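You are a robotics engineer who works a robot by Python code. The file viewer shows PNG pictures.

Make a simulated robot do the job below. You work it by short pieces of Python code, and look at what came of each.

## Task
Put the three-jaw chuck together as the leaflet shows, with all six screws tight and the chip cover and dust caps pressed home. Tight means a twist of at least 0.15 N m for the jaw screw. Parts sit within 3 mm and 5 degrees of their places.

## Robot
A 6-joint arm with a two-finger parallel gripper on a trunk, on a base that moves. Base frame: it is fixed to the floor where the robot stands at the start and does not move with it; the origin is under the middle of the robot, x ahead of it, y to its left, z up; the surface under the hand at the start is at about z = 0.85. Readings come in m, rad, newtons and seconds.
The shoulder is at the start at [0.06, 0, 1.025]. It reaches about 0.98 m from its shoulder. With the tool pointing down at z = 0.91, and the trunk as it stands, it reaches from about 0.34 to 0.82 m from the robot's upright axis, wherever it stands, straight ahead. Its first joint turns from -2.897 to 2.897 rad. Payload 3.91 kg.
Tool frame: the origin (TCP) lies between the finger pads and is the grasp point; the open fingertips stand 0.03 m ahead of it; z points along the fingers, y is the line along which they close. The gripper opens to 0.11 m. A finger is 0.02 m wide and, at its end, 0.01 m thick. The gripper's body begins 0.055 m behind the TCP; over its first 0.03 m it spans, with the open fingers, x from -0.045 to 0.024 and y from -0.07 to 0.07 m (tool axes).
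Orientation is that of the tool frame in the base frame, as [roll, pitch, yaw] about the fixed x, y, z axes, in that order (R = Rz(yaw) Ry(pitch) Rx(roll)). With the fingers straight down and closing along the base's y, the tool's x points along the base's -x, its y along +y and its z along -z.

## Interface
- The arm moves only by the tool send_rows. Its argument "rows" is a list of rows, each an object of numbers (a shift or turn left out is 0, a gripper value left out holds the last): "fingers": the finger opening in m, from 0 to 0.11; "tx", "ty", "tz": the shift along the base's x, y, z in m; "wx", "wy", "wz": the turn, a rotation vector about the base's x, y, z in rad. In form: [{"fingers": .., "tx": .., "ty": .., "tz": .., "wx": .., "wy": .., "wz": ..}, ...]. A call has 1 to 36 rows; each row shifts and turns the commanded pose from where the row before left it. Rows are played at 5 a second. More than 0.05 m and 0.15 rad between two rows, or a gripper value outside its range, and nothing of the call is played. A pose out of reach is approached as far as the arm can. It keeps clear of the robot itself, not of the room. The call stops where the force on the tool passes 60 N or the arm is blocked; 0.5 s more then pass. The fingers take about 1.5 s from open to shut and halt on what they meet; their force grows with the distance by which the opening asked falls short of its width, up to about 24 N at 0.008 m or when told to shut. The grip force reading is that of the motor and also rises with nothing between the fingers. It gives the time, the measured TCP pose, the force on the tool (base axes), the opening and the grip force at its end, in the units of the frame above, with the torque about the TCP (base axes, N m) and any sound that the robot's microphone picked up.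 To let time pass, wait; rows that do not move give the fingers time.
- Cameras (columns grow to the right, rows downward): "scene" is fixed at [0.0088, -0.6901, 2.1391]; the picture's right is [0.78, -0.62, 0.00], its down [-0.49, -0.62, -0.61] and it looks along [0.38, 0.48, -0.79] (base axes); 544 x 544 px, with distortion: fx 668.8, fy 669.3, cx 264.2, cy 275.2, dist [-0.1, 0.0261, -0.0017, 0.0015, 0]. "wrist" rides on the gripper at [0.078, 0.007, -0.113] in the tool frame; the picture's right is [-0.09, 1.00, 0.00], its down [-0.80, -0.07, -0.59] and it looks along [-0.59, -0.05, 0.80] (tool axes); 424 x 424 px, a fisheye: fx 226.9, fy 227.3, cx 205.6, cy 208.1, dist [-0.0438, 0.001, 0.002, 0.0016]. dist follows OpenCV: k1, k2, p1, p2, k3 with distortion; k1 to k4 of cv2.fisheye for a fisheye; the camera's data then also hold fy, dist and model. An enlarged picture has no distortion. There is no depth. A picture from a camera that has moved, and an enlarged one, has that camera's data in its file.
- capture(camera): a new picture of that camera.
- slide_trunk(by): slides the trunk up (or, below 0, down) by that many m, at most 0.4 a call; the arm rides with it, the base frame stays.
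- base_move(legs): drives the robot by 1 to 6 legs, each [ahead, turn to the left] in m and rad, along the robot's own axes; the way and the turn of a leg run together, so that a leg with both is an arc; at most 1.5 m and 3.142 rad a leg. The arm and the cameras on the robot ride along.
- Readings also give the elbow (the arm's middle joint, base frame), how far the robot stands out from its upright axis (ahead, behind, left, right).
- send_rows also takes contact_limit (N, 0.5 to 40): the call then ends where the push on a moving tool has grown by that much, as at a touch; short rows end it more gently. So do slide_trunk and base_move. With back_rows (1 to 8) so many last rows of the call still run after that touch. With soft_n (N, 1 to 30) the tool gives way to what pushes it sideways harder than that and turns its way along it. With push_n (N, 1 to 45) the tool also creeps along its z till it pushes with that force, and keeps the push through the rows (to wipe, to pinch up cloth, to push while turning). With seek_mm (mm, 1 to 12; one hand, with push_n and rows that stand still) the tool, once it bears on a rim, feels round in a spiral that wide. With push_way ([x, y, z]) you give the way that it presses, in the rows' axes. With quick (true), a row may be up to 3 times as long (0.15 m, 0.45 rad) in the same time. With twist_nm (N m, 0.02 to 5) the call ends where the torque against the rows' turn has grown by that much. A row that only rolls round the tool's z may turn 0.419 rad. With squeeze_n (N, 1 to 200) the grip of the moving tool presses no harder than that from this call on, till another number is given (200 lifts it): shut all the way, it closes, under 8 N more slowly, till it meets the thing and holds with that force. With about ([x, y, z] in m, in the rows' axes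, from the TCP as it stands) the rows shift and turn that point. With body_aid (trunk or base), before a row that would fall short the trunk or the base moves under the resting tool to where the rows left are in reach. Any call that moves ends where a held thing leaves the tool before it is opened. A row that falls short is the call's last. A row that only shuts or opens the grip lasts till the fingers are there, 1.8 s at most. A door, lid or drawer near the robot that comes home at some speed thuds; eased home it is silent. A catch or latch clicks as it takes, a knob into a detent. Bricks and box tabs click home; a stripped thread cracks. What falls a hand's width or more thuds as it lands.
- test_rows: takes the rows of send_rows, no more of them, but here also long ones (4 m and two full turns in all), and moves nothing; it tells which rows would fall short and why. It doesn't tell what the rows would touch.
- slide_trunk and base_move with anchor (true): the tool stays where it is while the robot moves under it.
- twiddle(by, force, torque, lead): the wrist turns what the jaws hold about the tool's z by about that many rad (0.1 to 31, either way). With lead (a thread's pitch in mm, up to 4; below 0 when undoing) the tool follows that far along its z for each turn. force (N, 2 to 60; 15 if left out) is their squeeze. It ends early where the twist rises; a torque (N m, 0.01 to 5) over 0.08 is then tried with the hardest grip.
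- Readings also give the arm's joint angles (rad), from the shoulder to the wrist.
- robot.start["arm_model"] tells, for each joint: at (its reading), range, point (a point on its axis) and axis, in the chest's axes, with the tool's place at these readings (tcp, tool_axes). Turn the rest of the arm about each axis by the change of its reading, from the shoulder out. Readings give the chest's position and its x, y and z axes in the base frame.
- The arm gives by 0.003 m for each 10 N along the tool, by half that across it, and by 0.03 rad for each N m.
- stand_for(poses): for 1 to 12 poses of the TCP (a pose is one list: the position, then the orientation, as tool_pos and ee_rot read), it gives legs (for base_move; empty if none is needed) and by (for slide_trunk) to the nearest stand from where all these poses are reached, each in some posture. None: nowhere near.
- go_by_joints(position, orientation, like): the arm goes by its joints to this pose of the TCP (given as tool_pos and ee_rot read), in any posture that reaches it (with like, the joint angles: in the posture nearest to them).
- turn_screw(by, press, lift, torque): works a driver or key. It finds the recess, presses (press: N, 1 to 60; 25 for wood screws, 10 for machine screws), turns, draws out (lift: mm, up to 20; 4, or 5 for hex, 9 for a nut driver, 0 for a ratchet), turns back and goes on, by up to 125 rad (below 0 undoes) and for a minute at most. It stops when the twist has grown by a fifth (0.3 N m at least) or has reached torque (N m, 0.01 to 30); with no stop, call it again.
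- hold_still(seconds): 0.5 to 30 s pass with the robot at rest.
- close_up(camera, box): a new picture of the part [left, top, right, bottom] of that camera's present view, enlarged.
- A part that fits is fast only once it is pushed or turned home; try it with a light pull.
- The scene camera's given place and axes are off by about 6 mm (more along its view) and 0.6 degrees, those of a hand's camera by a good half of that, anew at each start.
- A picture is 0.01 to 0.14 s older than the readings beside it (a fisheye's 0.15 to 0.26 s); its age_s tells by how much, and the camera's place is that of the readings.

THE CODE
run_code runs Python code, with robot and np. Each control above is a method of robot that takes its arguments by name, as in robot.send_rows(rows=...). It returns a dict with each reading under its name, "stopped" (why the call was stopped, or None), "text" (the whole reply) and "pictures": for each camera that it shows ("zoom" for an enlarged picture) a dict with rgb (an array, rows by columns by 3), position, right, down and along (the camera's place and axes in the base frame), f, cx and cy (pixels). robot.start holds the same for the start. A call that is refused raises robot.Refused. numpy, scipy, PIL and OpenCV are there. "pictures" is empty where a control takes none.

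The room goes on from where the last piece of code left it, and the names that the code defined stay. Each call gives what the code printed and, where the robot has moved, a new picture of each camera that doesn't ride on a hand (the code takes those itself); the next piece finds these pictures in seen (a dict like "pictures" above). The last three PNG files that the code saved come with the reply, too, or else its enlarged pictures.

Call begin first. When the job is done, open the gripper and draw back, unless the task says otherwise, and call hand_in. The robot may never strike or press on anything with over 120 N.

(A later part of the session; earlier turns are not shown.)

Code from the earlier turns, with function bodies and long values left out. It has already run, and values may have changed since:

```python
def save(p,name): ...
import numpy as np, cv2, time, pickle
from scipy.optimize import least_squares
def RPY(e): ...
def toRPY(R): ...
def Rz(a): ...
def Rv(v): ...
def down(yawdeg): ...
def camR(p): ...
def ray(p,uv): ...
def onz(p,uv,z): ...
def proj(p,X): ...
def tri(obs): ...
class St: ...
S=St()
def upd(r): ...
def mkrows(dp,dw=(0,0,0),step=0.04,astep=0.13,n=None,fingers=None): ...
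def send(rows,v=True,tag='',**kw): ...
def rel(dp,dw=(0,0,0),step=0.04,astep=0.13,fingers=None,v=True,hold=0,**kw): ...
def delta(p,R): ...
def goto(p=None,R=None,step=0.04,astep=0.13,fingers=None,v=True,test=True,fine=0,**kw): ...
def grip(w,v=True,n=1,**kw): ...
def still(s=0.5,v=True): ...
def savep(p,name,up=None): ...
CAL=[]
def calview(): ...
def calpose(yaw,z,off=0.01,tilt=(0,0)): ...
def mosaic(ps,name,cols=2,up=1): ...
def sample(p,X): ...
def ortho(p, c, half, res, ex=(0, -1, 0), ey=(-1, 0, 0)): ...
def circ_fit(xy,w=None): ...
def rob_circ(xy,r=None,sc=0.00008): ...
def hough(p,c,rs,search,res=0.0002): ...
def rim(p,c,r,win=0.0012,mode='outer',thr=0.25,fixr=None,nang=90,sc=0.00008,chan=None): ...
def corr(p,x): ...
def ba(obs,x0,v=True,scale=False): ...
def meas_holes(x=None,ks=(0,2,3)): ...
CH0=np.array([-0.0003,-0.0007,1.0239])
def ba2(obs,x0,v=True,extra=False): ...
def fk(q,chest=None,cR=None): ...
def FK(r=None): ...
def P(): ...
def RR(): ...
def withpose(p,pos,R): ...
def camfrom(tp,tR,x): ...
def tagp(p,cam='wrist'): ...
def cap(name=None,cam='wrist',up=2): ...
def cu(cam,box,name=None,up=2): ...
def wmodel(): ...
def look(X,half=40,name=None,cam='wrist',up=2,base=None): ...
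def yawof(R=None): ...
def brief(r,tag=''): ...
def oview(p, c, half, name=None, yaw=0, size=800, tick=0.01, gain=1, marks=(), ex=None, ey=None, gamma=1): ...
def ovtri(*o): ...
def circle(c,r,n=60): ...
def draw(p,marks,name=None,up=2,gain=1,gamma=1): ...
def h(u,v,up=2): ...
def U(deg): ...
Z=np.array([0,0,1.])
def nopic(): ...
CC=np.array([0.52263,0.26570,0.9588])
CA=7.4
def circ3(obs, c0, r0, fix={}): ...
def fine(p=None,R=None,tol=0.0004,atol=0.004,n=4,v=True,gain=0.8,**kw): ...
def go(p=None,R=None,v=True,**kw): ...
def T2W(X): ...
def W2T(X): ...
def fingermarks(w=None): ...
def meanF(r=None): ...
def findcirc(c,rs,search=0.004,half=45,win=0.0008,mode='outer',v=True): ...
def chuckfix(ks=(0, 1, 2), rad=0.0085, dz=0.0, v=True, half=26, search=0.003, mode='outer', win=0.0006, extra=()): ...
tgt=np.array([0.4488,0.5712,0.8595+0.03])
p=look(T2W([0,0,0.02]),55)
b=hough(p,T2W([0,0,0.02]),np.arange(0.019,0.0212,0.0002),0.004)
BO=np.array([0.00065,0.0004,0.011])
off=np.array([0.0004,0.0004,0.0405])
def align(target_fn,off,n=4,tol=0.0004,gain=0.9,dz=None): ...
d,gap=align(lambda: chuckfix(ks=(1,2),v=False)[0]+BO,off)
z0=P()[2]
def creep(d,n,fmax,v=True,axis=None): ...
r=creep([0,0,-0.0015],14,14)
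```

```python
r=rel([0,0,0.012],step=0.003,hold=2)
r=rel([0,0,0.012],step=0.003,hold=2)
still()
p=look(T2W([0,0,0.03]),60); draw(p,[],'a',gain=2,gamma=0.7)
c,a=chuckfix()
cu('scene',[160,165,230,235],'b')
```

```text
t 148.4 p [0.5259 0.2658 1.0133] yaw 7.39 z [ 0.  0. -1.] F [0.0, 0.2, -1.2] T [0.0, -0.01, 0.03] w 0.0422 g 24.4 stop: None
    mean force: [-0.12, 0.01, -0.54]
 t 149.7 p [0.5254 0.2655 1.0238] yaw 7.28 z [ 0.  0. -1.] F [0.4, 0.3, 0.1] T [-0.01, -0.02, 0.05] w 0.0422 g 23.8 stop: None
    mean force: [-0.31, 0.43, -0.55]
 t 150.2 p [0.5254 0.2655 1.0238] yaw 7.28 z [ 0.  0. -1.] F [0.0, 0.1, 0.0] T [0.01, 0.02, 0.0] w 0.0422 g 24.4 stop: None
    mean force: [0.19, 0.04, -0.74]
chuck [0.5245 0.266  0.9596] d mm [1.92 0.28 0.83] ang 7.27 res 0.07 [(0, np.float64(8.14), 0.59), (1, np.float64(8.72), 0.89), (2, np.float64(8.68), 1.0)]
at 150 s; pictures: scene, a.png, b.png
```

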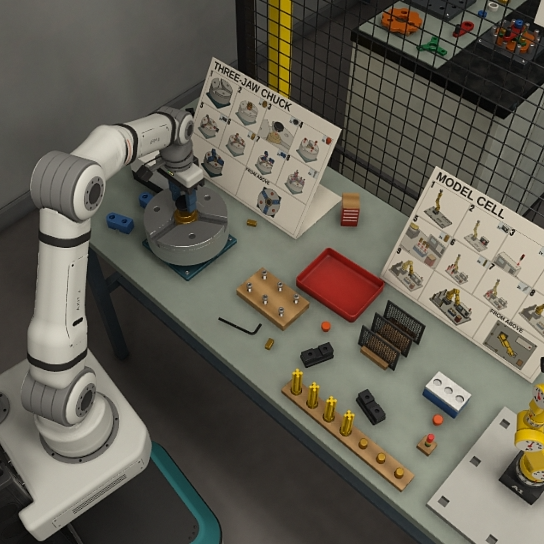

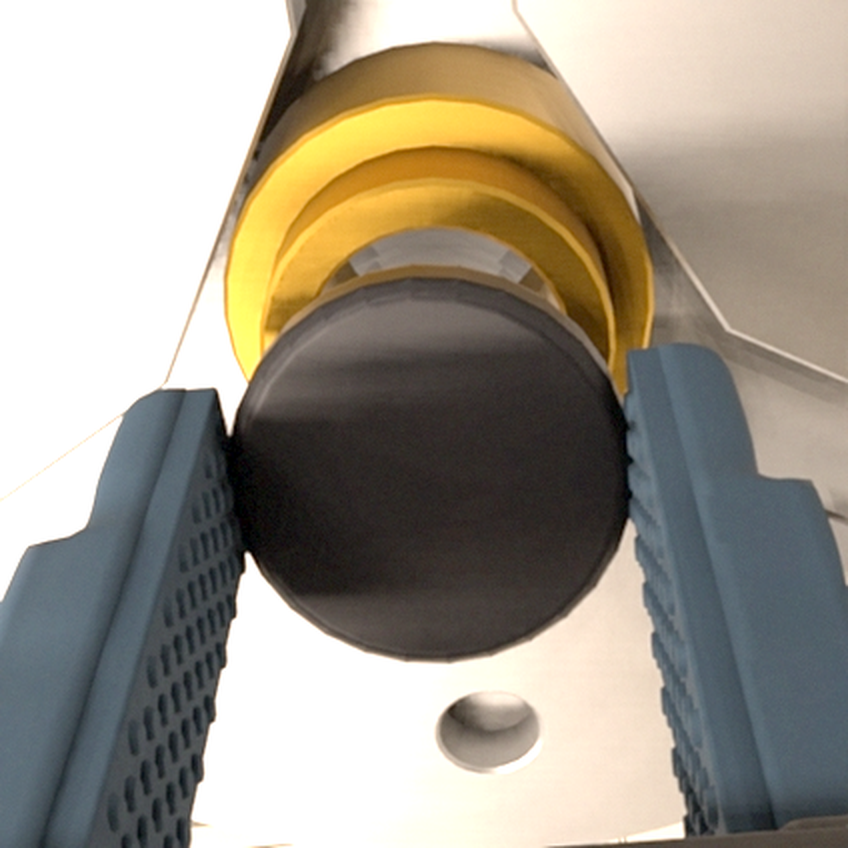

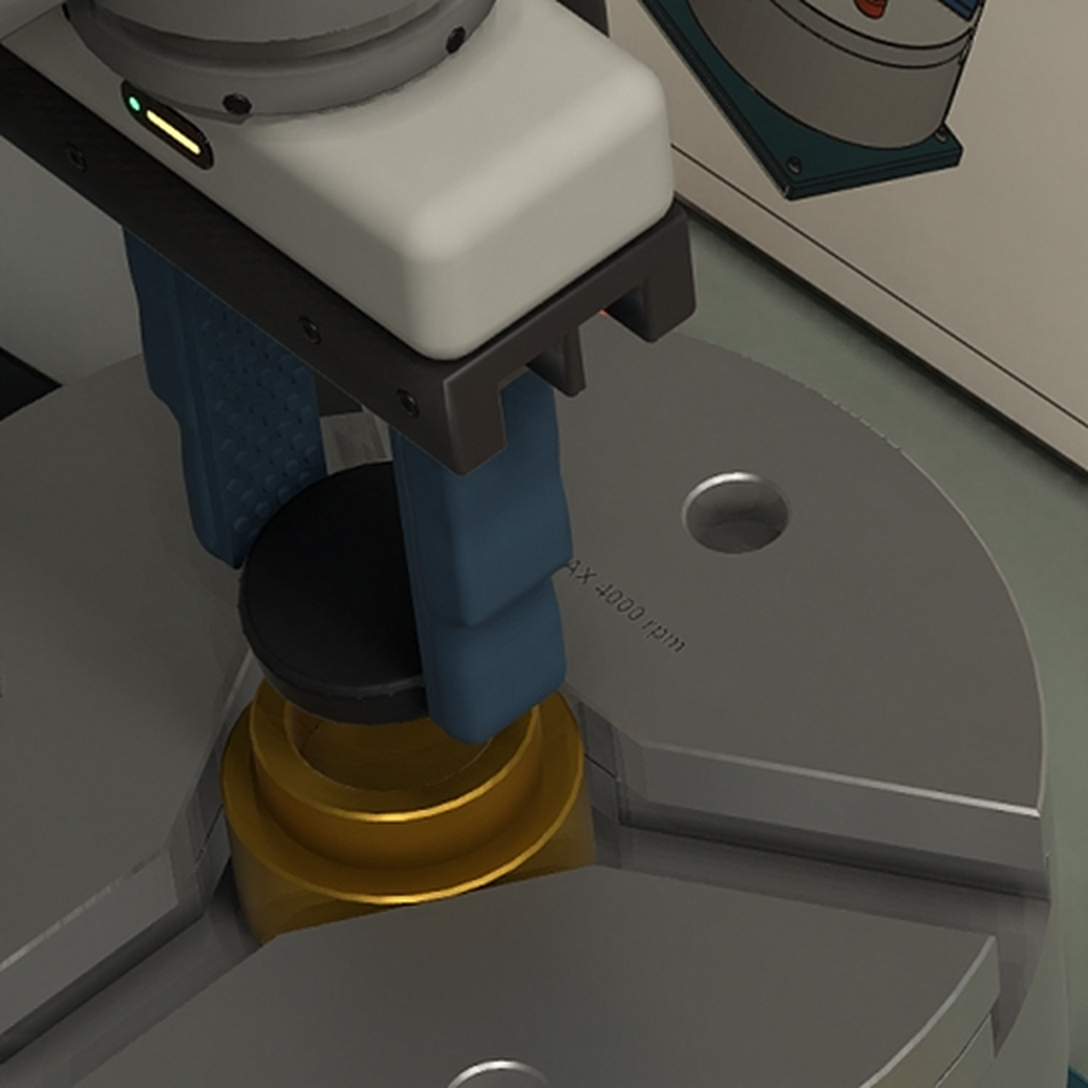

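```python
spot=CC+U(CA+240-25)*0.068
print(spot)
rel([0,0,0.01],v=False)
goto(np.r_[spot[:2],1.03],down(7),v=False)
goto(np.r_[spot[:2],0.9596+0.0405+0.008],down(7),step=0.01,v=False)
r=rel([0,0,-0.012],step=0.001,contact_limit=2.5)
still()
look(T2W([0,0,0.03]),60,'a')
grip(0.046); grip(0.06)
still()
p=look(T2W([0,0,0.03]),60); draw(p,[],'b',gain=2,gamma=0.7)
```

```text
[0.4724 0.2198 0.9588]
 t 154.8 p [0.4729 0.2203 1.0028] yaw 6.88 z [ 0.  0. -1.] F [-0.5, 0.1, 1.5] T [0.0, 0.0, 0.04] w 0.0422 g 23.4 stop: stopped in row 9: the force on the tool changed by as much as was asked; the commanded pose now lies on the row's line, as far along as the tool got
    stopped in row 9: the force on the tool changed by as much as was asked; the commanded pose now lies on the row's line, as far along as the tool got
 t 155.3 p [0.4729 0.2203 1.0028] yaw 6.88 z [ 0.  0. -1.] F [-0.3, -0.4, 0.9] T [-0.02, 0.05, -0.02] w 0.0422 g 23.3 stop: None
    mean force: [-0.45, -0.09, 0.94]
 t 156.1 p [0.4729 0.2204 1.0028] yaw 6.88 z [ 0.  0. -1.] F [0.8, 0.3, 0.6] T [0.01, 0.01, 0.03] w 0.0463 g 0.2 stop: None
    mean force: [0.07, 0.27, 0.38]
 t 156.8 p [0.4729 0.2204 1.0018] yaw 6.88 z [-0.001 -0.001 -1.   ] F [-0.2, -0.4, -0.1] T [-0.01, 0.01, 0.01] w 0.0605 g 0.1 stop: None
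    mean force: [-0.24, 0.09, 0.2]
 t 157.4 p [0.4729 0.2204 1.0018] yaw 6.88 z [-0.001 -0.001 -1.   ] F [0.8, -0.3, -0.1] T [-0.04, 0.0, 0.01] w 0.0605 g 0.2 stop: None
    mean force: [-0.22, -0.02, -0.13]
at 157 s; pictures: scene, a.png, b.png
```

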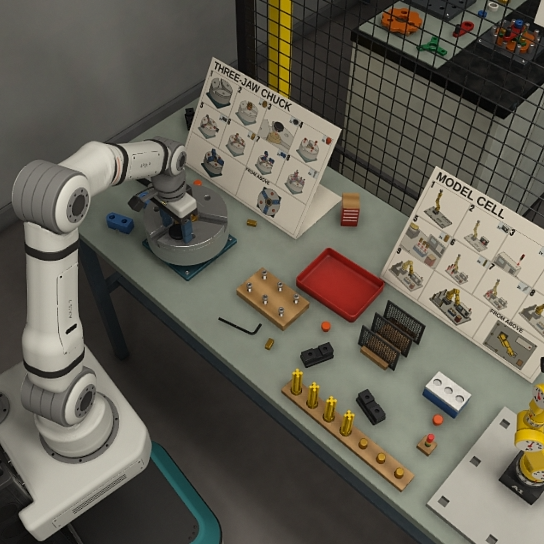

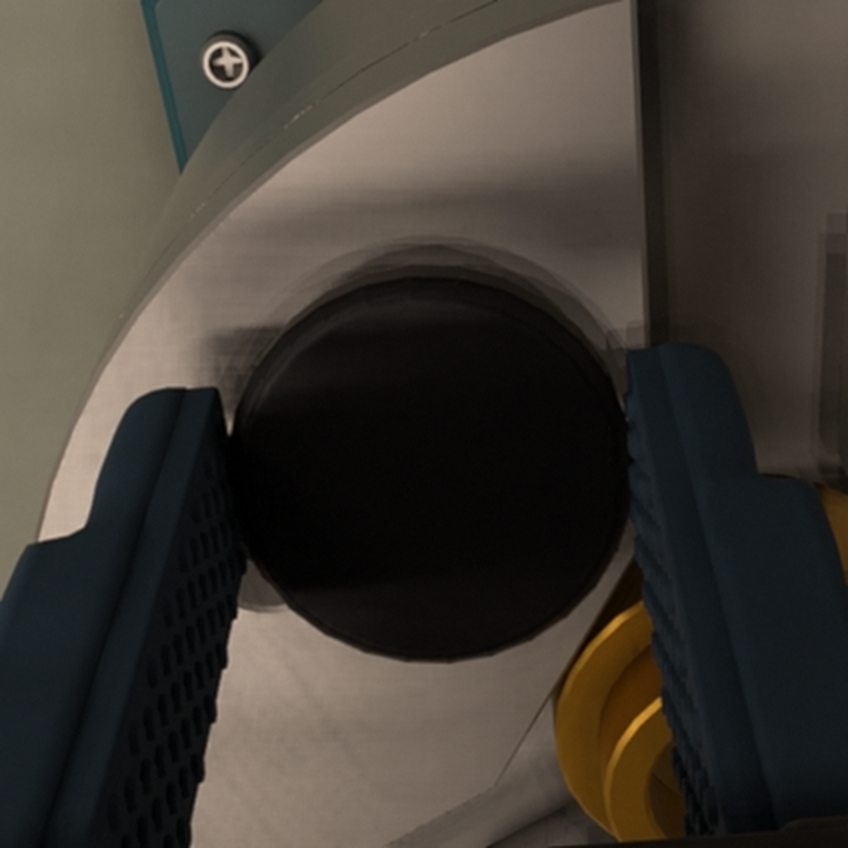

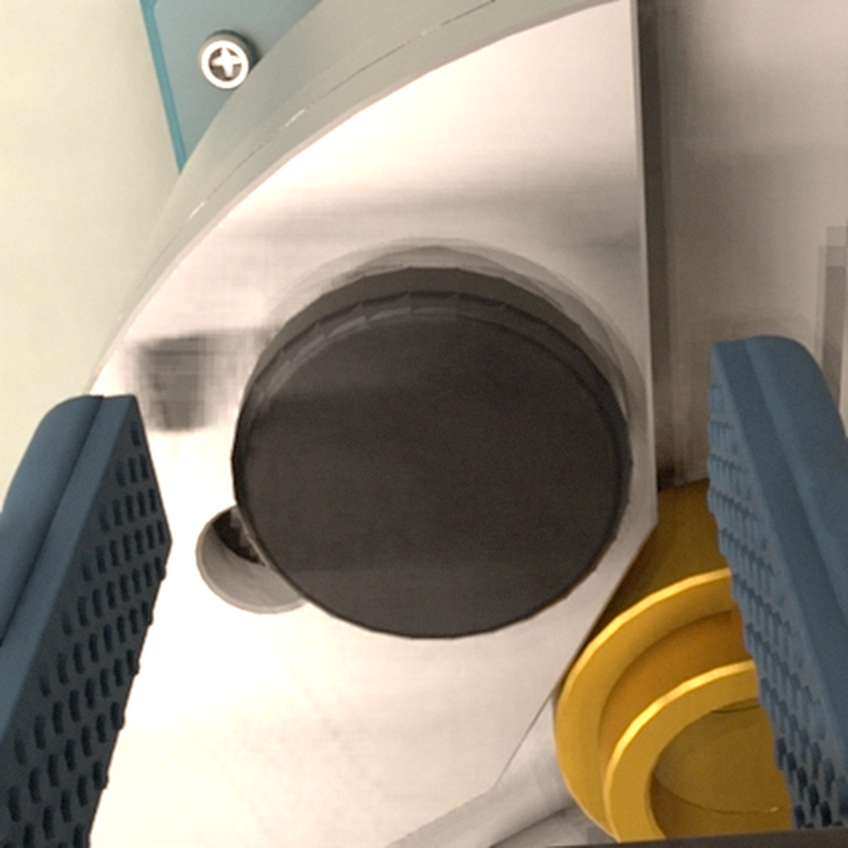

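```python
lib=r'''
FEAT={}
def loc(names=None,v=True,tilt=True,guess=None):
    # finds the offset between the arm's own frame and the canonical chuck frame; returns pose of the tool in the chuck frame
    obs=[]; wm=wmodel()
    for n in (names or FEAT):
        F=FEAT[n]; c=F['c']+(S.dch if guess is None else guess)
        uv=proj(wm,c)
        if not(25<uv[0]<399 and 25<uv[1]<232) or np.hypot(uv[0]-206,uv[1]-208)>215: continue
        dist=np.linalg.norm(c-wm['position'])
        p=look(c,int(np.clip((F['r']+0.006)/dist*240,26,70)))
        o=F['det'](p,c) if 'det' in F else None
        if o is None and 'det' not in F:
            b=hough(p,c,[F['r']],0.004); cc,r,q=rim(p,b[1],b[2],win=0.0005,mode=F.get('mode','outer'))
            if b[0]>0.7 and q>0.55 and abs(r-F['r'])<0.0003: o=(cc,r,q)
        if o is not None: obs.append((n,p,proj(p,o[0]),o[1],o[2]))
    def T(x,X): return CC+x[:3]+Rv(x[3:6])@(X-CC)
    def f(x):
        res=[]
        for n,p,uv,r,q in obs:
            d=ray(p,uv); e=T(x,FEAT[n]['c'])-p['position']; res+=list((e-d*(e@d))/FEAT[n].get('sd',0.00007))
        return np.r_[res,(x[:2]-S.dch[:2])/0.003,(x[2]-S.dch[2])/0.0008,x[3:5]/0.002,x[5]/0.004]
    s=least_squares(f,np.r_[S.dch,0,0,0],x_scale=1e-3,loss='soft_l1'); x=s.x
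    S.Tx=x
    if v: print('  loc d',(x[:3]*1000).round(2),'rot',(x[3:]*1000).round(1),'res %.2f'%(0.07*np.sqrt(np.mean(s.fun[:-6]**2)) if obs else -1),[(o[0],round(float(o[3])*1000,2),round(float(o[4]),2)) for o in obs])
    S.nobs=len(obs)
    return x
S.dch=np.array([0.001,0.0005,0.0005])
def toC(X): x=S.Tx; return CC+(np.asarray(X)-CC-x[:3])@Rv(x[3:6])
def frC(X): x=S.Tx; return CC+x[:3]+(np.asarray(X)-CC)@Rv(x[3:6]).T
def picC(p): return withpose(p,toC(p['position']),Rv(S.Tx[3:6]).T@camR(p))
def silpts(p,mask_fn,seed):
    im=np.asarray(p['rgb']).astype(np.float32); up=4
    im=cv2.resize(cv2.GaussianBlur(im,(0,0),0.7),None,fx=up,fy=up,interpolation=cv2.INTER_CUBIC)
    m=mask_fn(im).astype(np.uint8)
    n,lab=cv2.connectedComponents(m); uv=np.round((proj(p,seed)+.5)*up-.5).astype(int)
    l=lab[uv[1],uv[0]]
    cs,_=cv2.findContours((lab==l).astype(np.uint8),cv2.RETR_EXTERNAL,cv2.CHAIN_APPROX_NONE)
    c=max(cs,key=len)[:,0,:].astype(float)
    return (c[::6]+.5)/up-.5
def revdist(p,uv,c,prof,axis=Z):
    # signed distance (m) of the rays from a convex solid of revolution given by profile [(r,z)..]
    d=ray(p,uv); o=p['position']; out=[]
    prof=np.array(prof); ps=np.vstack([np.linspace(prof[i],prof[i+1],12) for i in range(len(prof)-1)])
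    dz=d@axis
    t=((c-o)@axis+ps[:,1][None,:])/dz[:,None]
    X=o+d[:,None,:]*t[...,None]-c; X=X-(X@axis)[...,None]*axis
    return (np.linalg.norm(X,axis=2)-ps[:,0][None,:]).min(1)
def revmarks(c,prof): return [circle(np.asarray(c)+Z*z,r) for r,z in prof]
'''
open('lib6.py','w').write(lib); exec(lib)
for k in range(3): FEAT['h%d'%k]=dict(c=CC+U(CA+120*k)*0.0722,r=0.00862)
FEAT['bush']=dict(c=CC+BO,r=0.01655)
rel([0,0,0.035],step=0.02,v=False)
CV=np.r_[P()[:2],CC[2]+0.02]
views=[]
for pos,yaw in [(CV+[0.075,0.02,0.05],7),(CV+[-0.005,0.0,0.05],7),(CV+[0.01,0.0,0.05],-83),(CV+[0.01,0.0,0.05],97)]:
    goto(pos,down(yaw),v=False); still(v=False); loc(); views.append(picC(look(CV,45)))
mosaic(views,'m')
```

```text
loc d [ 1.02 -0.11  1.47] rot [2.  2.9 0.7] res 0.09 [('h0', 8.7, 0.9), ('h1', 8.45, 0.68), ('bush', 16.75, 0.79)]
  loc d [1.31 0.45 0.51] rot [ 0.  0. -0.] res 0.00 [('h1', 8.57, 0.79)]
  loc d [ 1.36 -0.4   1.64] rot [ 0.8  9.  -1.4] res 0.08 [('h0', 8.63, 1.0), ('h1', 8.36, 0.67), ('bush', 16.71, 0.84)]
TEST: would fall short: row 10, 11, 12, 13, 14, 15, 16, 17, 18, 19, 20, 21, 22, 23, 24, 25 (row 10: joint 6 at its end (1 is at the shoulder); short by 0.001 m and 0.122 rad; another posture of the arm reaches the last pose; with body_aid the robot looks for a place from which the rows are in reach)
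Traceback (most recent call last):
  File "code37", line 59, in <module>
    goto(pos,down(yaw),v=False); still(v=False); loc(); views.append(picC(look(CV,45)))
    ~~~~^^^^^^^^^^^^^^^^^^^^^^^
RuntimeError: unreachable
at 165 s; pictures: scene, 511_zoom.png, 512_zoom.png, 513_zoom.png
```

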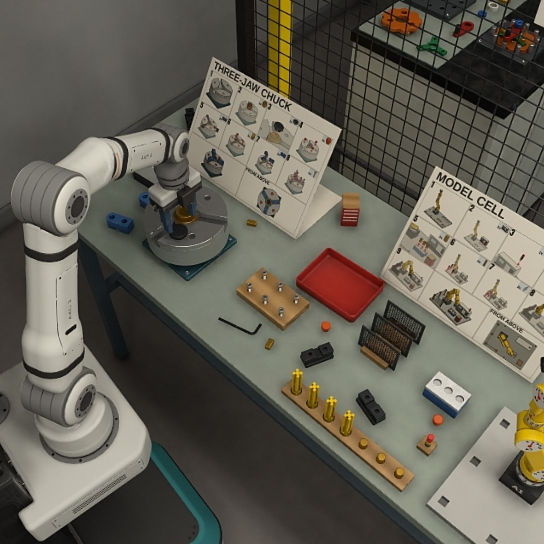

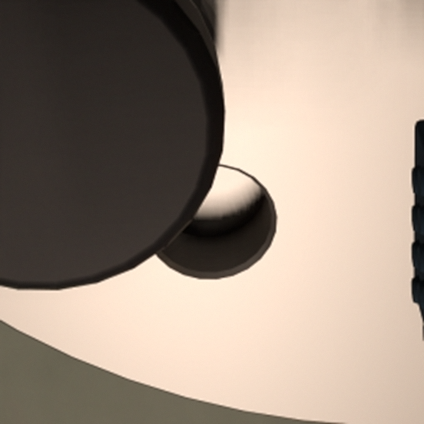

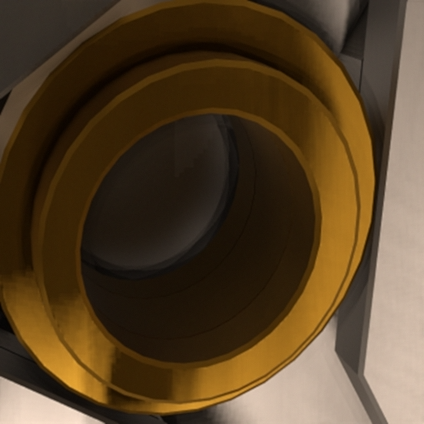

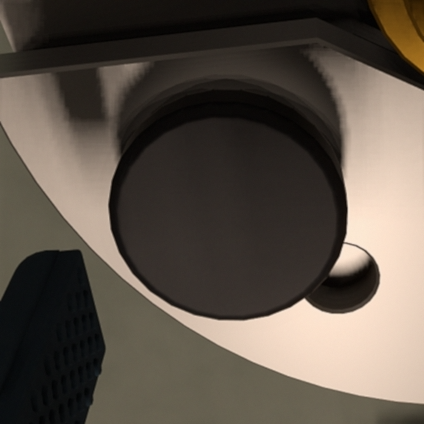

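```python
def rim2(p,c,r,win=0.0009,nang=120,k=5,fixr=None):
    # outermost edge above the noise of the smooth face outside
    c=np.array(c,float)
    for it in range(2):
        a=np.linspace(0,2*np.pi,nang,endpoint=False); rr=np.arange(r-win,r+win+0.001,0.00004)
        X=c+np.stack([np.cos(a)[:,None]*rr,np.sin(a)[:,None]*rr,0*a[:,None]*rr],-1)
        L=np.log(np.maximum(sample(p,X).mean(2),0)+15)
        L=cv2.GaussianBlur(np.vstack([L[-5:],L,L[:5]]),(0,0),sigmaX=1.5,sigmaY=1.0)[5:-5]
        g=np.abs(np.gradient(L,axis=1)); n0=int(2*win/0.00004)
        noise=np.median(g[:,n0:])*1.48
        pts=[]
        for i in range(nang):
            gi=g[i]; t=max(k*noise,0.12*gi[:n0].max(),0.001)
            pk=[j for j in range(2,n0) if gi[j]>t and gi[j]>=gi[j-1] and gi[j]>gi[j+1]]
            if pk: pts.append(X[i,pk[-1],:2])
        if len(pts)<12: return c,r,0
        cc,r2,q=rob_circ(np.array(pts),fixr,0.00007); c[:2]=cc
    return c,r2,q*len(pts)/nang
for i,d in enumerate(CAL):
    s=''; cs=[]
    for k in range(3):
        p=withpose(d['z'][k],*camfrom(*fk(d['q'],CH0),S.he)); c=CC+U(CA+120*[2,1,0][k])*0.0722
        b=hough(p,c,[0.0086],0.003); cc,r,q=rim2(p,b[1],0.0086); cs.append(cc)
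        s+=' | %.2f %.2f r%.2f q%.2f'%((cc-c)[0]*1000,(cc-c)[1]*1000,r*1000,q)
    print(i,s,[round(np.linalg.norm(cs[j]-cs[j-1])*1000,2) for j in range(3)])
nopic()
```

```text
0  | -0.34 0.07 r8.55 q1.00 | -0.13 -0.04 r8.64 q0.92 | -0.26 -0.09 r8.62 q0.91 [np.float64(125.02), np.float64(124.92), np.float64(124.96)]
1  | 0.10 0.56 r8.59 q1.00 | 0.17 0.47 r8.66 q0.93 | 0.24 0.47 r8.65 q0.97 [np.float64(125.1), np.float64(124.96), np.float64(125.12)]
2  | 0.06 -0.31 r8.62 q1.00 | -0.43 0.17 r8.34 q0.57 | 0.16 -0.00 r8.63 q0.91 [np.float64(125.32), np.float64(125.59), np.float64(125.67)]
3  | -0.13 -0.03 r8.59 q0.97 | 0.00 -0.24 r8.64 q0.96 | -0.44 -0.07 r8.60 q0.86 [np.float64(124.78), np.float64(124.83), np.float64(124.58)]
4  | 0.13 0.60 r8.56 q0.98 | 0.26 0.19 r8.63 q0.97 | -0.21 0.46 r8.56 q0.96 [np.float64(124.71), np.float64(124.63), np.float64(124.52)]
5  | -0.14 -0.22 r8.61 q1.00 | -0.11 -0.12 r8.67 q0.93 | -0.18 0.03 r8.65 q0.85 [np.float64(125.17), np.float64(125.15), np.float64(124.93)]
6  | -0.59 0.17 r8.60 q1.00 | -0.44 -0.14 r8.46 q0.64 | -0.82 -0.19 r8.60 q0.76 [np.float64(124.66), np.float64(124.73), np.float64(124.72)]
7  | -0.40 -0.21 r8.61 q1.00 | -0.18 -0.53 r8.66 q0.64 | -0.32 -0.48 r8.66 q0.76 [np.float64(124.95), np.float64(124.71), np.float64(124.9)]
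8  | 0.18 0.32 r8.63 q0.95 | 0.11 0.92 r8.61 q0.60 | 0.41 0.50 r8.73 q0.92 [np.float64(125.35), np.float64(125.65), np.float64(125.49)]
9  | 0.30 0.32 r8.59 q0.91 | 0.19 0.36 r8.59 q0.55 | 0.19 0.01 r8.65 q0.98 [np.float64(124.78), np.float64(125.11), np.float64(125.19)]
10  | 0.04 -0.40 r8.60 q1.00 | -0.12 -0.34 r8.62 q0.64 | 0.03 -0.57 r8.64 q0.93 [np.float64(124.94), np.float64(125.13), np.float64(125.28)]
11  | -0.14 -0.03 r8.56 q1.00 | -0.33 0.04 r8.70 q0.88 | -0.14 0.10 r8.68 q0.97 [np.float64(125.14), np.float64(125.14), np.float64(125.21)]
12  | 0.32 0.14 r8.59 q1.00 | 0.23 0.06 r8.68 q0.91 | 0.74 0.33 r8.72 q0.87 [np.float64(125.51), np.float64(124.99), np.float64(125.42)]
13  | 1.01 0.50 r8.63 q0.99 | 1.24 0.79 r8.53 q0.57 | 1.48 0.59 r8.71 q0.70 [np.float64(125.49), np.float64(125.32), np.float64(125.36)]
at 165 s; pictures: none, as the robot has not moved
```

```python
import inspect
lib=r'''
def rim2(p,c,r,win=0.0009,nang=120,k=5,fixr=None):
    c=np.array(c,float)
    for it in range(2):
        a=np.linspace(0,2*np.pi,nang,endpoint=False); rr=np.arange(r-win,r+win+0.001,0.00004)
        X=c+np.stack([np.cos(a)[:,None]*rr,np.sin(a)[:,None]*rr,0*a[:,None]*rr],-1)
        L=np.log(np.maximum(sample(p,X).mean(2),0)+15)
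        L=cv2.GaussianBlur(np.vstack([L[-5:],L,L[:5]]),(0,0),sigmaX=1.5,sigmaY=1.0)[5:-5]
        g=np.abs(np.gradient(L,axis=1)); n0=int(2*win/0.00004)
        noise=np.median(g[:,n0:])*1.48
        pts=[]
        for i in range(nang):
            gi=g[i]; t=max(k*noise,0.12*gi[:n0].max(),0.001)
            pk=[j for j in range(2,n0) if gi[j]>t and gi[j]>=gi[j-1] and gi[j]>gi[j+1]]
            if pk: pts.append(X[i,pk[-1],:2])
        if len(pts)<12: return c,r,0
        cc,r2,q=rob_circ(np.array(pts),fixr,0.00007); c[:2]=cc
    return c,r2,q*len(pts)/nang
def det_hole(p,c):
    b=hough(p,c,[0.0086],0.004)
    if b[0]<0.5: return None
    o=rim2(p,b[1],0.0086,fixr=0.00864)
    return o if o[2]>0.45 else None
'''
s=open('lib6.py').read().replace('x[3:5]/0.002','x[3:5]/0.0007')+lib
open('lib6.py','w').write(s); exec(s)
for k in range(3): FEAT['h%d'%k]=dict(c=CC+U(CA+120*k)*0.0722,r=0.00862,det=det_hole)
views=[]; bviews=[]
for pos,yaw in [(CV+[0.01,0.0,0.05],-83),(CV+[0.075,0.02,0.05],7),(CV+[0.02,0.03,0.05],7),(CV+[0.01,0.02,0.05],97),(CV+[0.0,0.0,0.05],150)]:
    goto(pos,down(yaw),v=False); still(v=False); loc(); views.append(picC(look(CV,45))); bviews.append(picC(look(CC+BO,50)))
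mosaic(views,'m',cols=3,up=0.8)
```

```text
loc d [ 1.29 -0.23  0.6 ] rot [-0.3  0.5 -0.9] res 0.06 [('h0', 8.64, 1.0), ('h1', 8.64, 0.67), ('h2', 8.64, 0.66)]
  loc d [1.37 0.23 1.36] rot [-0.  -0.6 -0.1] res 0.06 [('h0', 8.64, 0.78), ('h1', 8.64, 0.77), ('h2', 8.64, 0.72)]
  loc d [2.39 0.73 0.54] rot [ 0.   0.  -0.1] res 0.00 [('h1', 8.64, 0.57)]
  loc d [1.18 0.12 1.35] rot [ 0.2  0.1 -0.8] res 0.05 [('h0', 8.64, 0.57), ('h1', 8.64, 0.77), ('h2', 8.64, 0.88)]
  loc d [ 1.32 -0.07  1.32] rot [-0. -0. -1.] res 0.00 [('h0', 8.64, 0.78), ('h2', 8.64, 0.98)]
at 176 s; pictures: scene, m.png
```

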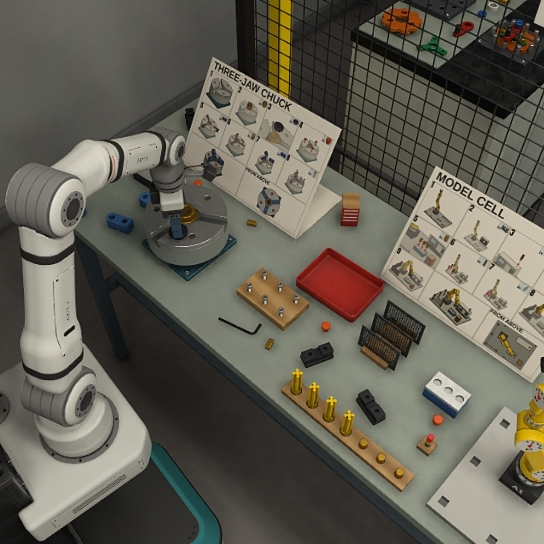

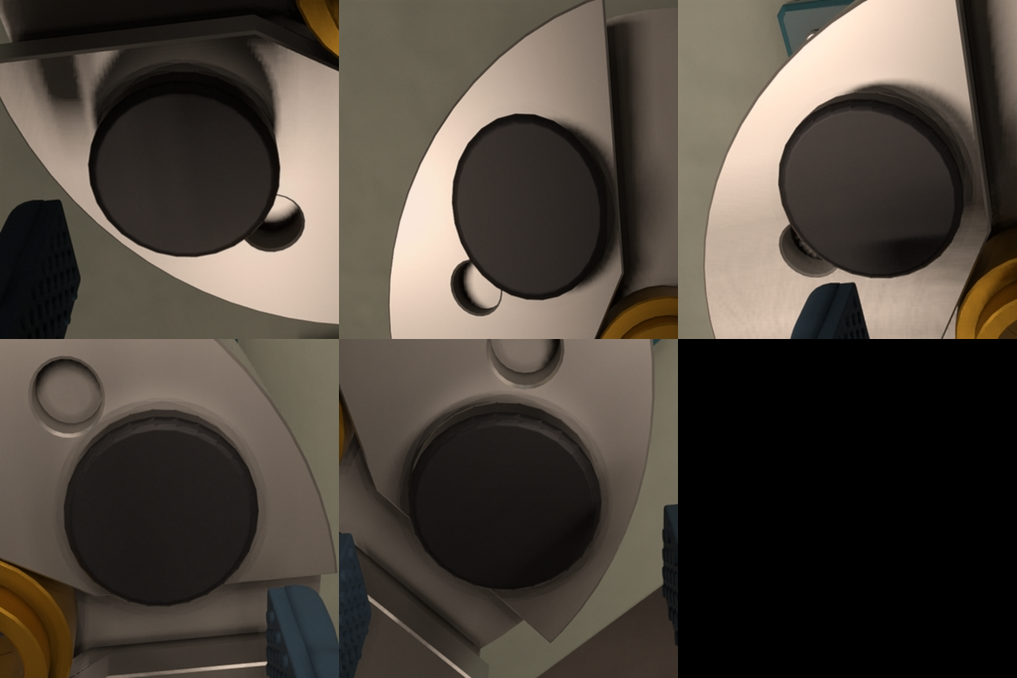

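```python
lib=r'''
def edgesearch(p,uv,nrm,win,chan,sign=1,thr=0.01):
    s=np.arange(-win,win+0.01,0.25)
    G=(uv[:,None,:]+nrm[:,None,:]*s[None,:,None]).astype(np.float32)
    im=cv2.remap(np.asarray(p['rgb']).astype(np.float32),G[...,0],G[...,1],cv2.INTER_CUBIC,borderMode=cv2.BORDER_REPLICATE)
    L=cv2.GaussianBlur(chan(im).astype(np.float32),(0,0),sigmaX=2.5,sigmaY=0.01)
    g=np.gradient(L,axis=1); g=np.abs(g) if sign==0 else g*sign
    j=g.argmax(1); ok=(g.max(1)>thr)&(j>1)&(j<len(s)-2)&(uv.min(1)>win)&(uv.max(1)<p['rgb'].shape[0]-win)
    return G[np.arange(len(uv)),j].astype(float),ok
LIN=lambda im: im.mean(2)/100
RED=lambda im: -(im[...,0]-im[...,2])/100
def hullpts(p,X,n=120):
    uv=proj(p,X).astype(np.float32); H=cv2.convexHull(uv)[:,0,:].astype(float); H=np.vstack([H,H[:1]])
    sl=np.r_[0,np.cumsum(np.linalg.norm(np.diff(H,axis=0),axis=1))]; t=np.linspace(0,sl[-1],n,endpoint=False)
    Q=np.c_[np.interp(t,sl,H[:,0]),np.interp(t,sl,H[:,1])]
    T=np.roll(Q,-1,0)-np.roll(Q,1,0); N=np.c_[T[:,1],-T[:,0]]; N/=np.linalg.norm(N,axis=1)[:,None]
    if ((Q-Q.mean(0))*N).sum()<0: N=-N
    return Q,N
def fitrev(views,x0,model,free,chan=LIN,wins=(14,7,4),thr=0.008,prior=None,v=True,keep=None):
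    x=np.array(x0,float); free=list(free)
    for win in wins:
        obs=[]
        for p in views:
            c,prof=model(x); Q,N=hullpts(p,np.vstack(revmarks(c,prof)))
            E,ok=edgesearch(p,Q,N,win,chan,1,thr)
            if keep is not None: ok&=keep(N)
            obs.append((p,E[ok]))
        def f(y):
            xx=x.copy(); xx[free]=y; c,prof=model(xx)
            return np.concatenate([revdist(p,E,c,prof) for p,E in obs])/0.0001
        s=least_squares(f,x[free],loss='cauchy',x_scale=1e-3); x[free]=s.x
    if v: print('fit',x,'med res mm %.3f'%(0.1*np.median(np.abs(s.fun))),'n',len(s.fun))
    return x
'''
open('lib6.py','a').write(lib); exec(lib)
def cover_model(x): return x[:3],[(x[3]-x[4],0),(x[3],-x[4]),(x[3],-x[5])]
vs=[views[i] for i in(0,1,3,4)]
xc=fitrev(vs,np.r_[toC(CV)[:2],CC[2]+0.0205,0.0217,0.002,0.009],cover_model,range(6))
print('height',xc[2]-CC[2])
mosaic([draw(p,revmarks(*cover_model(xc)),up=1,gain=2,gamma=0.7) for p in vs],'m')
ob=[]
for i in(0,1,3,4):
    p=bviews[i]; b=hough(p,CC+BO,[0.0166],0.003); cc,r,q=rim2(p,b[1],0.0166,win=0.0006); print((cc-CC)*1000,r,q); ob.append((p,proj(p,cc)))
X,e=tri(ob); print((X-CC)*1000,e)
```

```text
fit [ 0.473   0.2205  0.9748  0.0219 -0.0001  0.0064] med res mm 0.082 n 461
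height 0.015981781417630847
[ 0.9041  0.1002 11.    ] 0.016660235223181812 0.9333333333333333
[ 0.7873  0.0467 11.    ] 0.016675132896730106 0.7666666666666667
[ 0.987  -0.1098 11.    ] 0.016662123988821463 0.425
[ 0.9425 -0.0034 11.    ] 0.01673369217735179 0.8416666666666667
[ 0.9486  0.0668 10.7864] [np.float64(1.294072830154818e-05), np.float64(8.506858796216446e-05), np.float64(0.00010250752728233036), np.float64(4.8576400231056234e-05)]
at 176 s; pictures: m.png
```

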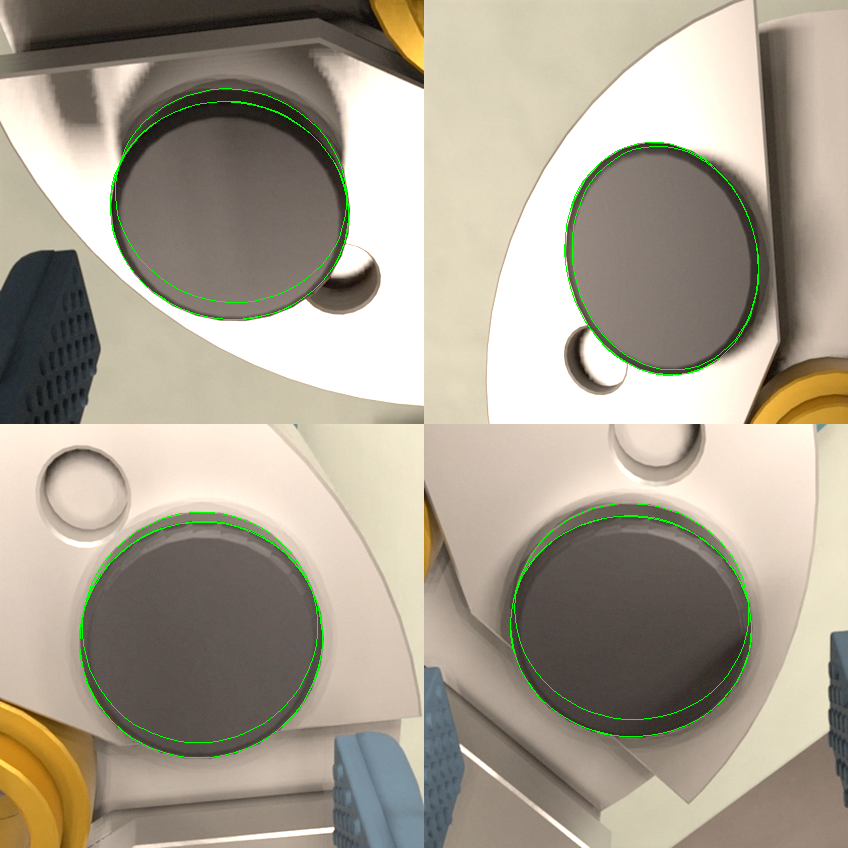

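```python
S.dch=np.array([0.0013,0.0001,0.0011])
goto(xc[:3]+S.dch+[0,0,0.055],down(60),v=False)
go(xc[:3]+S.dch+[0,0,0.05],down(7))
tgt=np.r_[xc[:2],CC[2]+0.008+0.03]
r=goto(tgt+S.dch,down(7),step=0.005,contact_limit=5); still(v=False)
loc(); print('tcp in chuck frame - target',(toC(P())-tgt)*1000)
p=picC(look(frC(xc[:3]),60))
x1=fitrev([p],xc,cover_model,[0,1]); print((x1-xc)*1000)
draw(p,revmarks(*cover_model(x1)),'a',gain=2,gamma=0.7);
```

```text
fine 3 p [0.4739 0.2205 1.0267] err mm [-0.42 -0.14  0.79] mrad [ 0.1 -3.7  3. ]
 t 186.3 p [0.4746 0.2215 0.9977] yaw 6.92 z [-0.008 -0.002 -1.   ] F [0.3, 0.8, -0.4] T [-0.01, 0.02, 0.01] w 0.0605 g 0.1 stop: None
  loc d [ 1.5  -0.39  1.09] rot [-0. -0.  0.] res 0.00 [('h1', 8.64, 0.84)]
tcp in chuck frame - target [ 0.443   1.3559 -0.4278]
fit [ 0.4731  0.2207  0.9748  0.0219 -0.0001  0.0064] med res mm 0.061 n 119
[0.1093 0.1755 0.     0.     0.     0.    ]
at 187 s; pictures: scene, a.png
```

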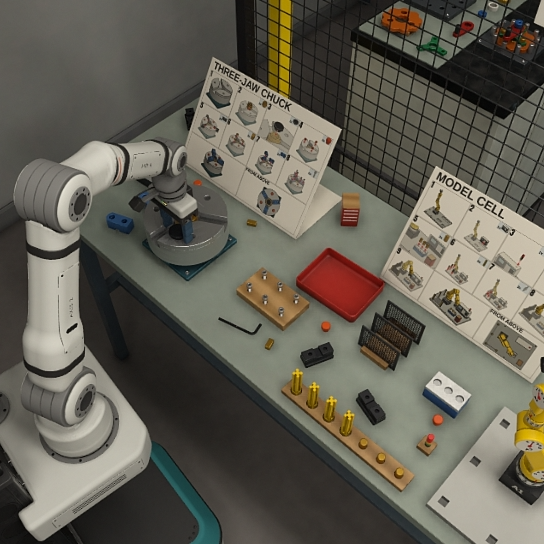

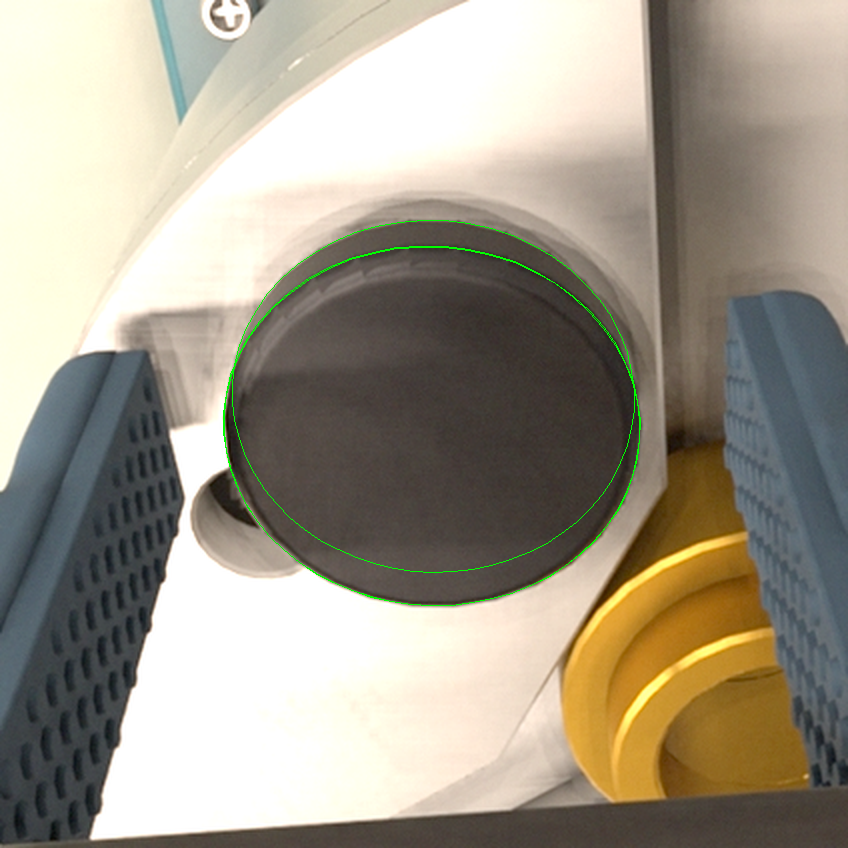

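```python
rel([-0.0003,-0.001,0],hold=2,v=False)
grip(0.0,n=2)
loc()
p=picC(look(frC(xc[:3]),55))
keepv=lambda N: np.abs(N[:,0])<0.9
x1=fitrev([p],xc,cover_model,[0,1],keep=keepv); print('in hand (z known)',W2T(frC(x1[:3])))
x2_=fitrev([p],x1,cover_model,[0,1,2],keep=keepv); print('in hand (free)',W2T(frC(x2_[:3])))
inh=W2T(frC(x1[:3])); Rin=RR().T   # cover's up axis in tool frame
upT=Rin@Z
rel([0,0,0.025],step=0.005,v=False)
BO=np.array([0.00093,0.00005,0.0108])
off=inh-upT*0.016
go(CC+S.dch+BO+Z*(off[2]+0.005),down(7))
p=look(T2W(inh),55); x3=fitrev([p],np.r_[T2W(inh),xc[3:]],cover_model,[0,1],keep=keepv); print(W2T(x3[:3]))
def tgt_bush():
    loc(); return frC(CC+BO)
d,gap=align(tgt_bush,off,tol=0.0003,n=5)
p=look(T2W([0,0,0.035]),60)
draw(p,revmarks(*cover_model(np.r_[T2W(inh),xc[3:]]))+[circle(frC(CC+BO),0.0166),circle(frC(CC+BO),0.0212)],'a',gain=1.5,gamma=0.7);
```

```text
t 188.7 p [0.474  0.2199 0.9978] yaw 6.88 z [-0.005 -0.003 -1.   ] F [1.4, -0.3, 1.2] T [-0.03, -0.01, 0.01] w 0.0421 g 23.9 stop: None
    mean force: [0.08, 0.02, 0.31]
  loc d [ 2.03 -0.38  1.11] rot [ 0.  0. -0.] res 0.00 [('h1', 8.64, 0.84)]
fit [ 0.4732  0.2205  0.9748  0.0219 -0.0001  0.0064] med res mm 0.118 n 87
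in hand (z known) [-0.0013  0.0002  0.0219]
fit [ 0.4727  0.2204  0.9756  0.0219 -0.0001  0.0064] med res mm 0.053 n 87
in hand (free) [-0.0008  0.0001  0.021 ]
fine 3 p [0.5256 0.2657 1.015 ] err mm [ 0.78 -0.2   1.38] mrad [-2.3  4.1  1.9]
fit [ 0.5269  0.2657  0.9931  0.0219 -0.0001  0.0064] med res mm 0.134 n 84
[-0.0013 -0.      0.0219]
  loc d [1.09 0.54 1.43] rot [ 0.1 -0.8  1.7] res 0.05 [('h0', 8.64, 0.82), ('h1', 8.64, 0.95), ('h2', 8.64, 1.0)]
  align d mm [-2.17  0.36  0.  ] gap 6.0
  loc d [ 1.03 -0.04  1.05] rot [ 0.  -0.  -0.6] res 0.00 [('h1', 8.64, 0.93), ('h2', 8.64, 1.0)]
  align d mm [-0.03 -0.2   0.  ] gap 5.7
at 195 s; pictures: scene, a.png
```

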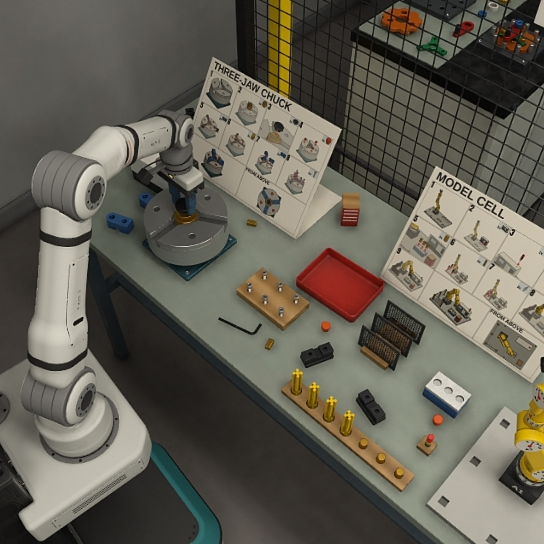

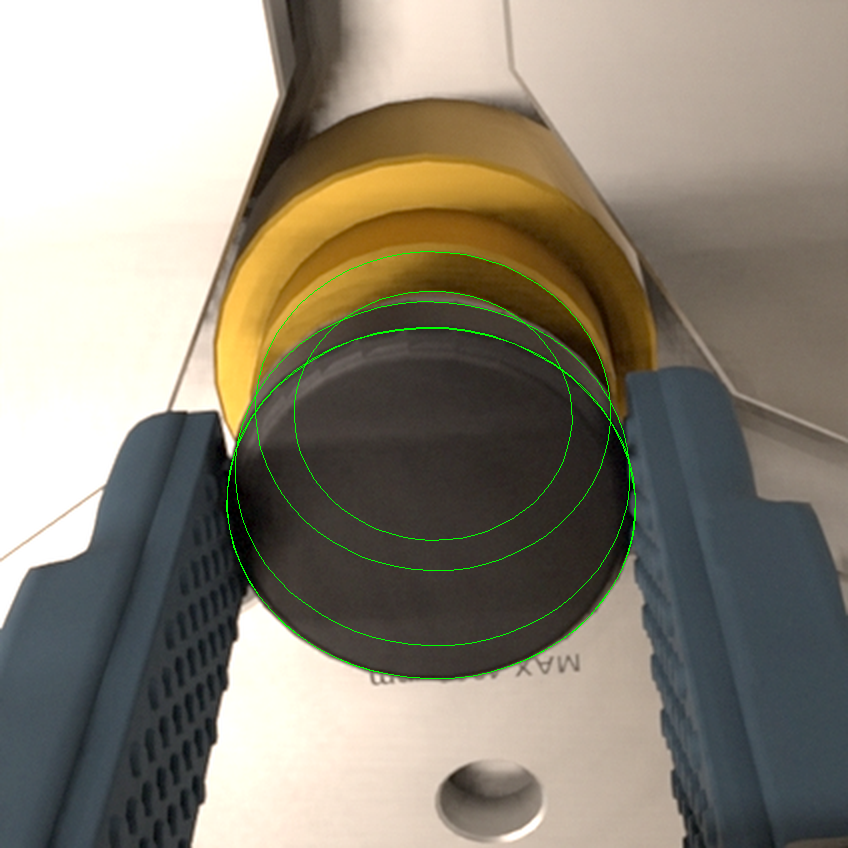

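```python
z0=P()[2]; print(z0, 'plug touches at',z0-gap,'seats at',z0-gap-0.0095)
r=rel([0,0,-0.004],step=0.002,contact_limit=3,hold=2)
d,gap=align(tgt_bush,off,tol=0.0004,n=2)
r=creep([0,0,-0.001],16,3.0)
look(T2W([0,0,0.035]),60,'a')
```

```text
1.0141941187819883 plug touches at 1.008529481003087 seats at 0.999029481003087
 t 195.9 p [0.5232 0.2655 1.0102] yaw 6.99 z [-0.004 -0.002 -1.   ] F [-0.2, 0.6, -0.3] T [0.0, 0.01, -0.01] w 0.0421 g 24.2 stop: None
    mean force: [0.1, 0.12, -0.2]
  loc d [0.98 0.44 0.98] rot [ 0.  -0.   0.2] res 0.00 [('h1', 8.64, 0.95), ('h2', 8.64, 1.0)]
  align d mm [0.16 0.43 0.  ] gap 1.8
  loc d [1.06 0.48 0.88] rot [ 0.  -0.   0.2] res 0.00 [('h1', 8.64, 0.93), ('h2', 8.64, 1.0)]
  align d mm [0.24 0.46 0.  ] gap 1.9
   p [0.5232 0.2655 1.0102] F [-0.04 -0.27 -0.69] w 0.0421 []
   p [0.5228 0.2665 1.0092] F [ 0.14 -0.01 -0.54] w 0.0421 []
   p [0.5231 0.2667 1.0081] F [ 0.06  0.18 -0.55] w 0.0421 []
   p [0.5235 0.2656 1.0064] F [ 0.28 -0.7  -0.35] w 0.0421 []
   p [0.5239 0.2659 1.0058] F [ 0.13  0.01 -0.51] w 0.0421 []
   p [0.5239 0.2659 1.0044] F [-0.01 -0.11 -0.9 ] w 0.0421 []
   p [0.5235 0.2657 1.0041] F [ 0.37  0.49 -0.2 ] w 0.0421 []
   p [0.5235 0.2657 1.0031] F [-0.22  0.05 -0.57] w 0.0421 []
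   p [0.5235 0.2657 1.0013] F [ 0.03  0.24 -0.74] w 0.0421 []
   p [0.5237 0.2657 1.0003] F [ 0.1  -0.03 -0.82] w 0.0421 []
   p [0.5235 0.266  1.0009] F [0.54 0.88 2.51] w 0.0421 []
   p [0.5234 0.266  1.001 ] F [0.96 1.45 4.95] w 0.0421 []
at 207 s; pictures: scene, a.png
```

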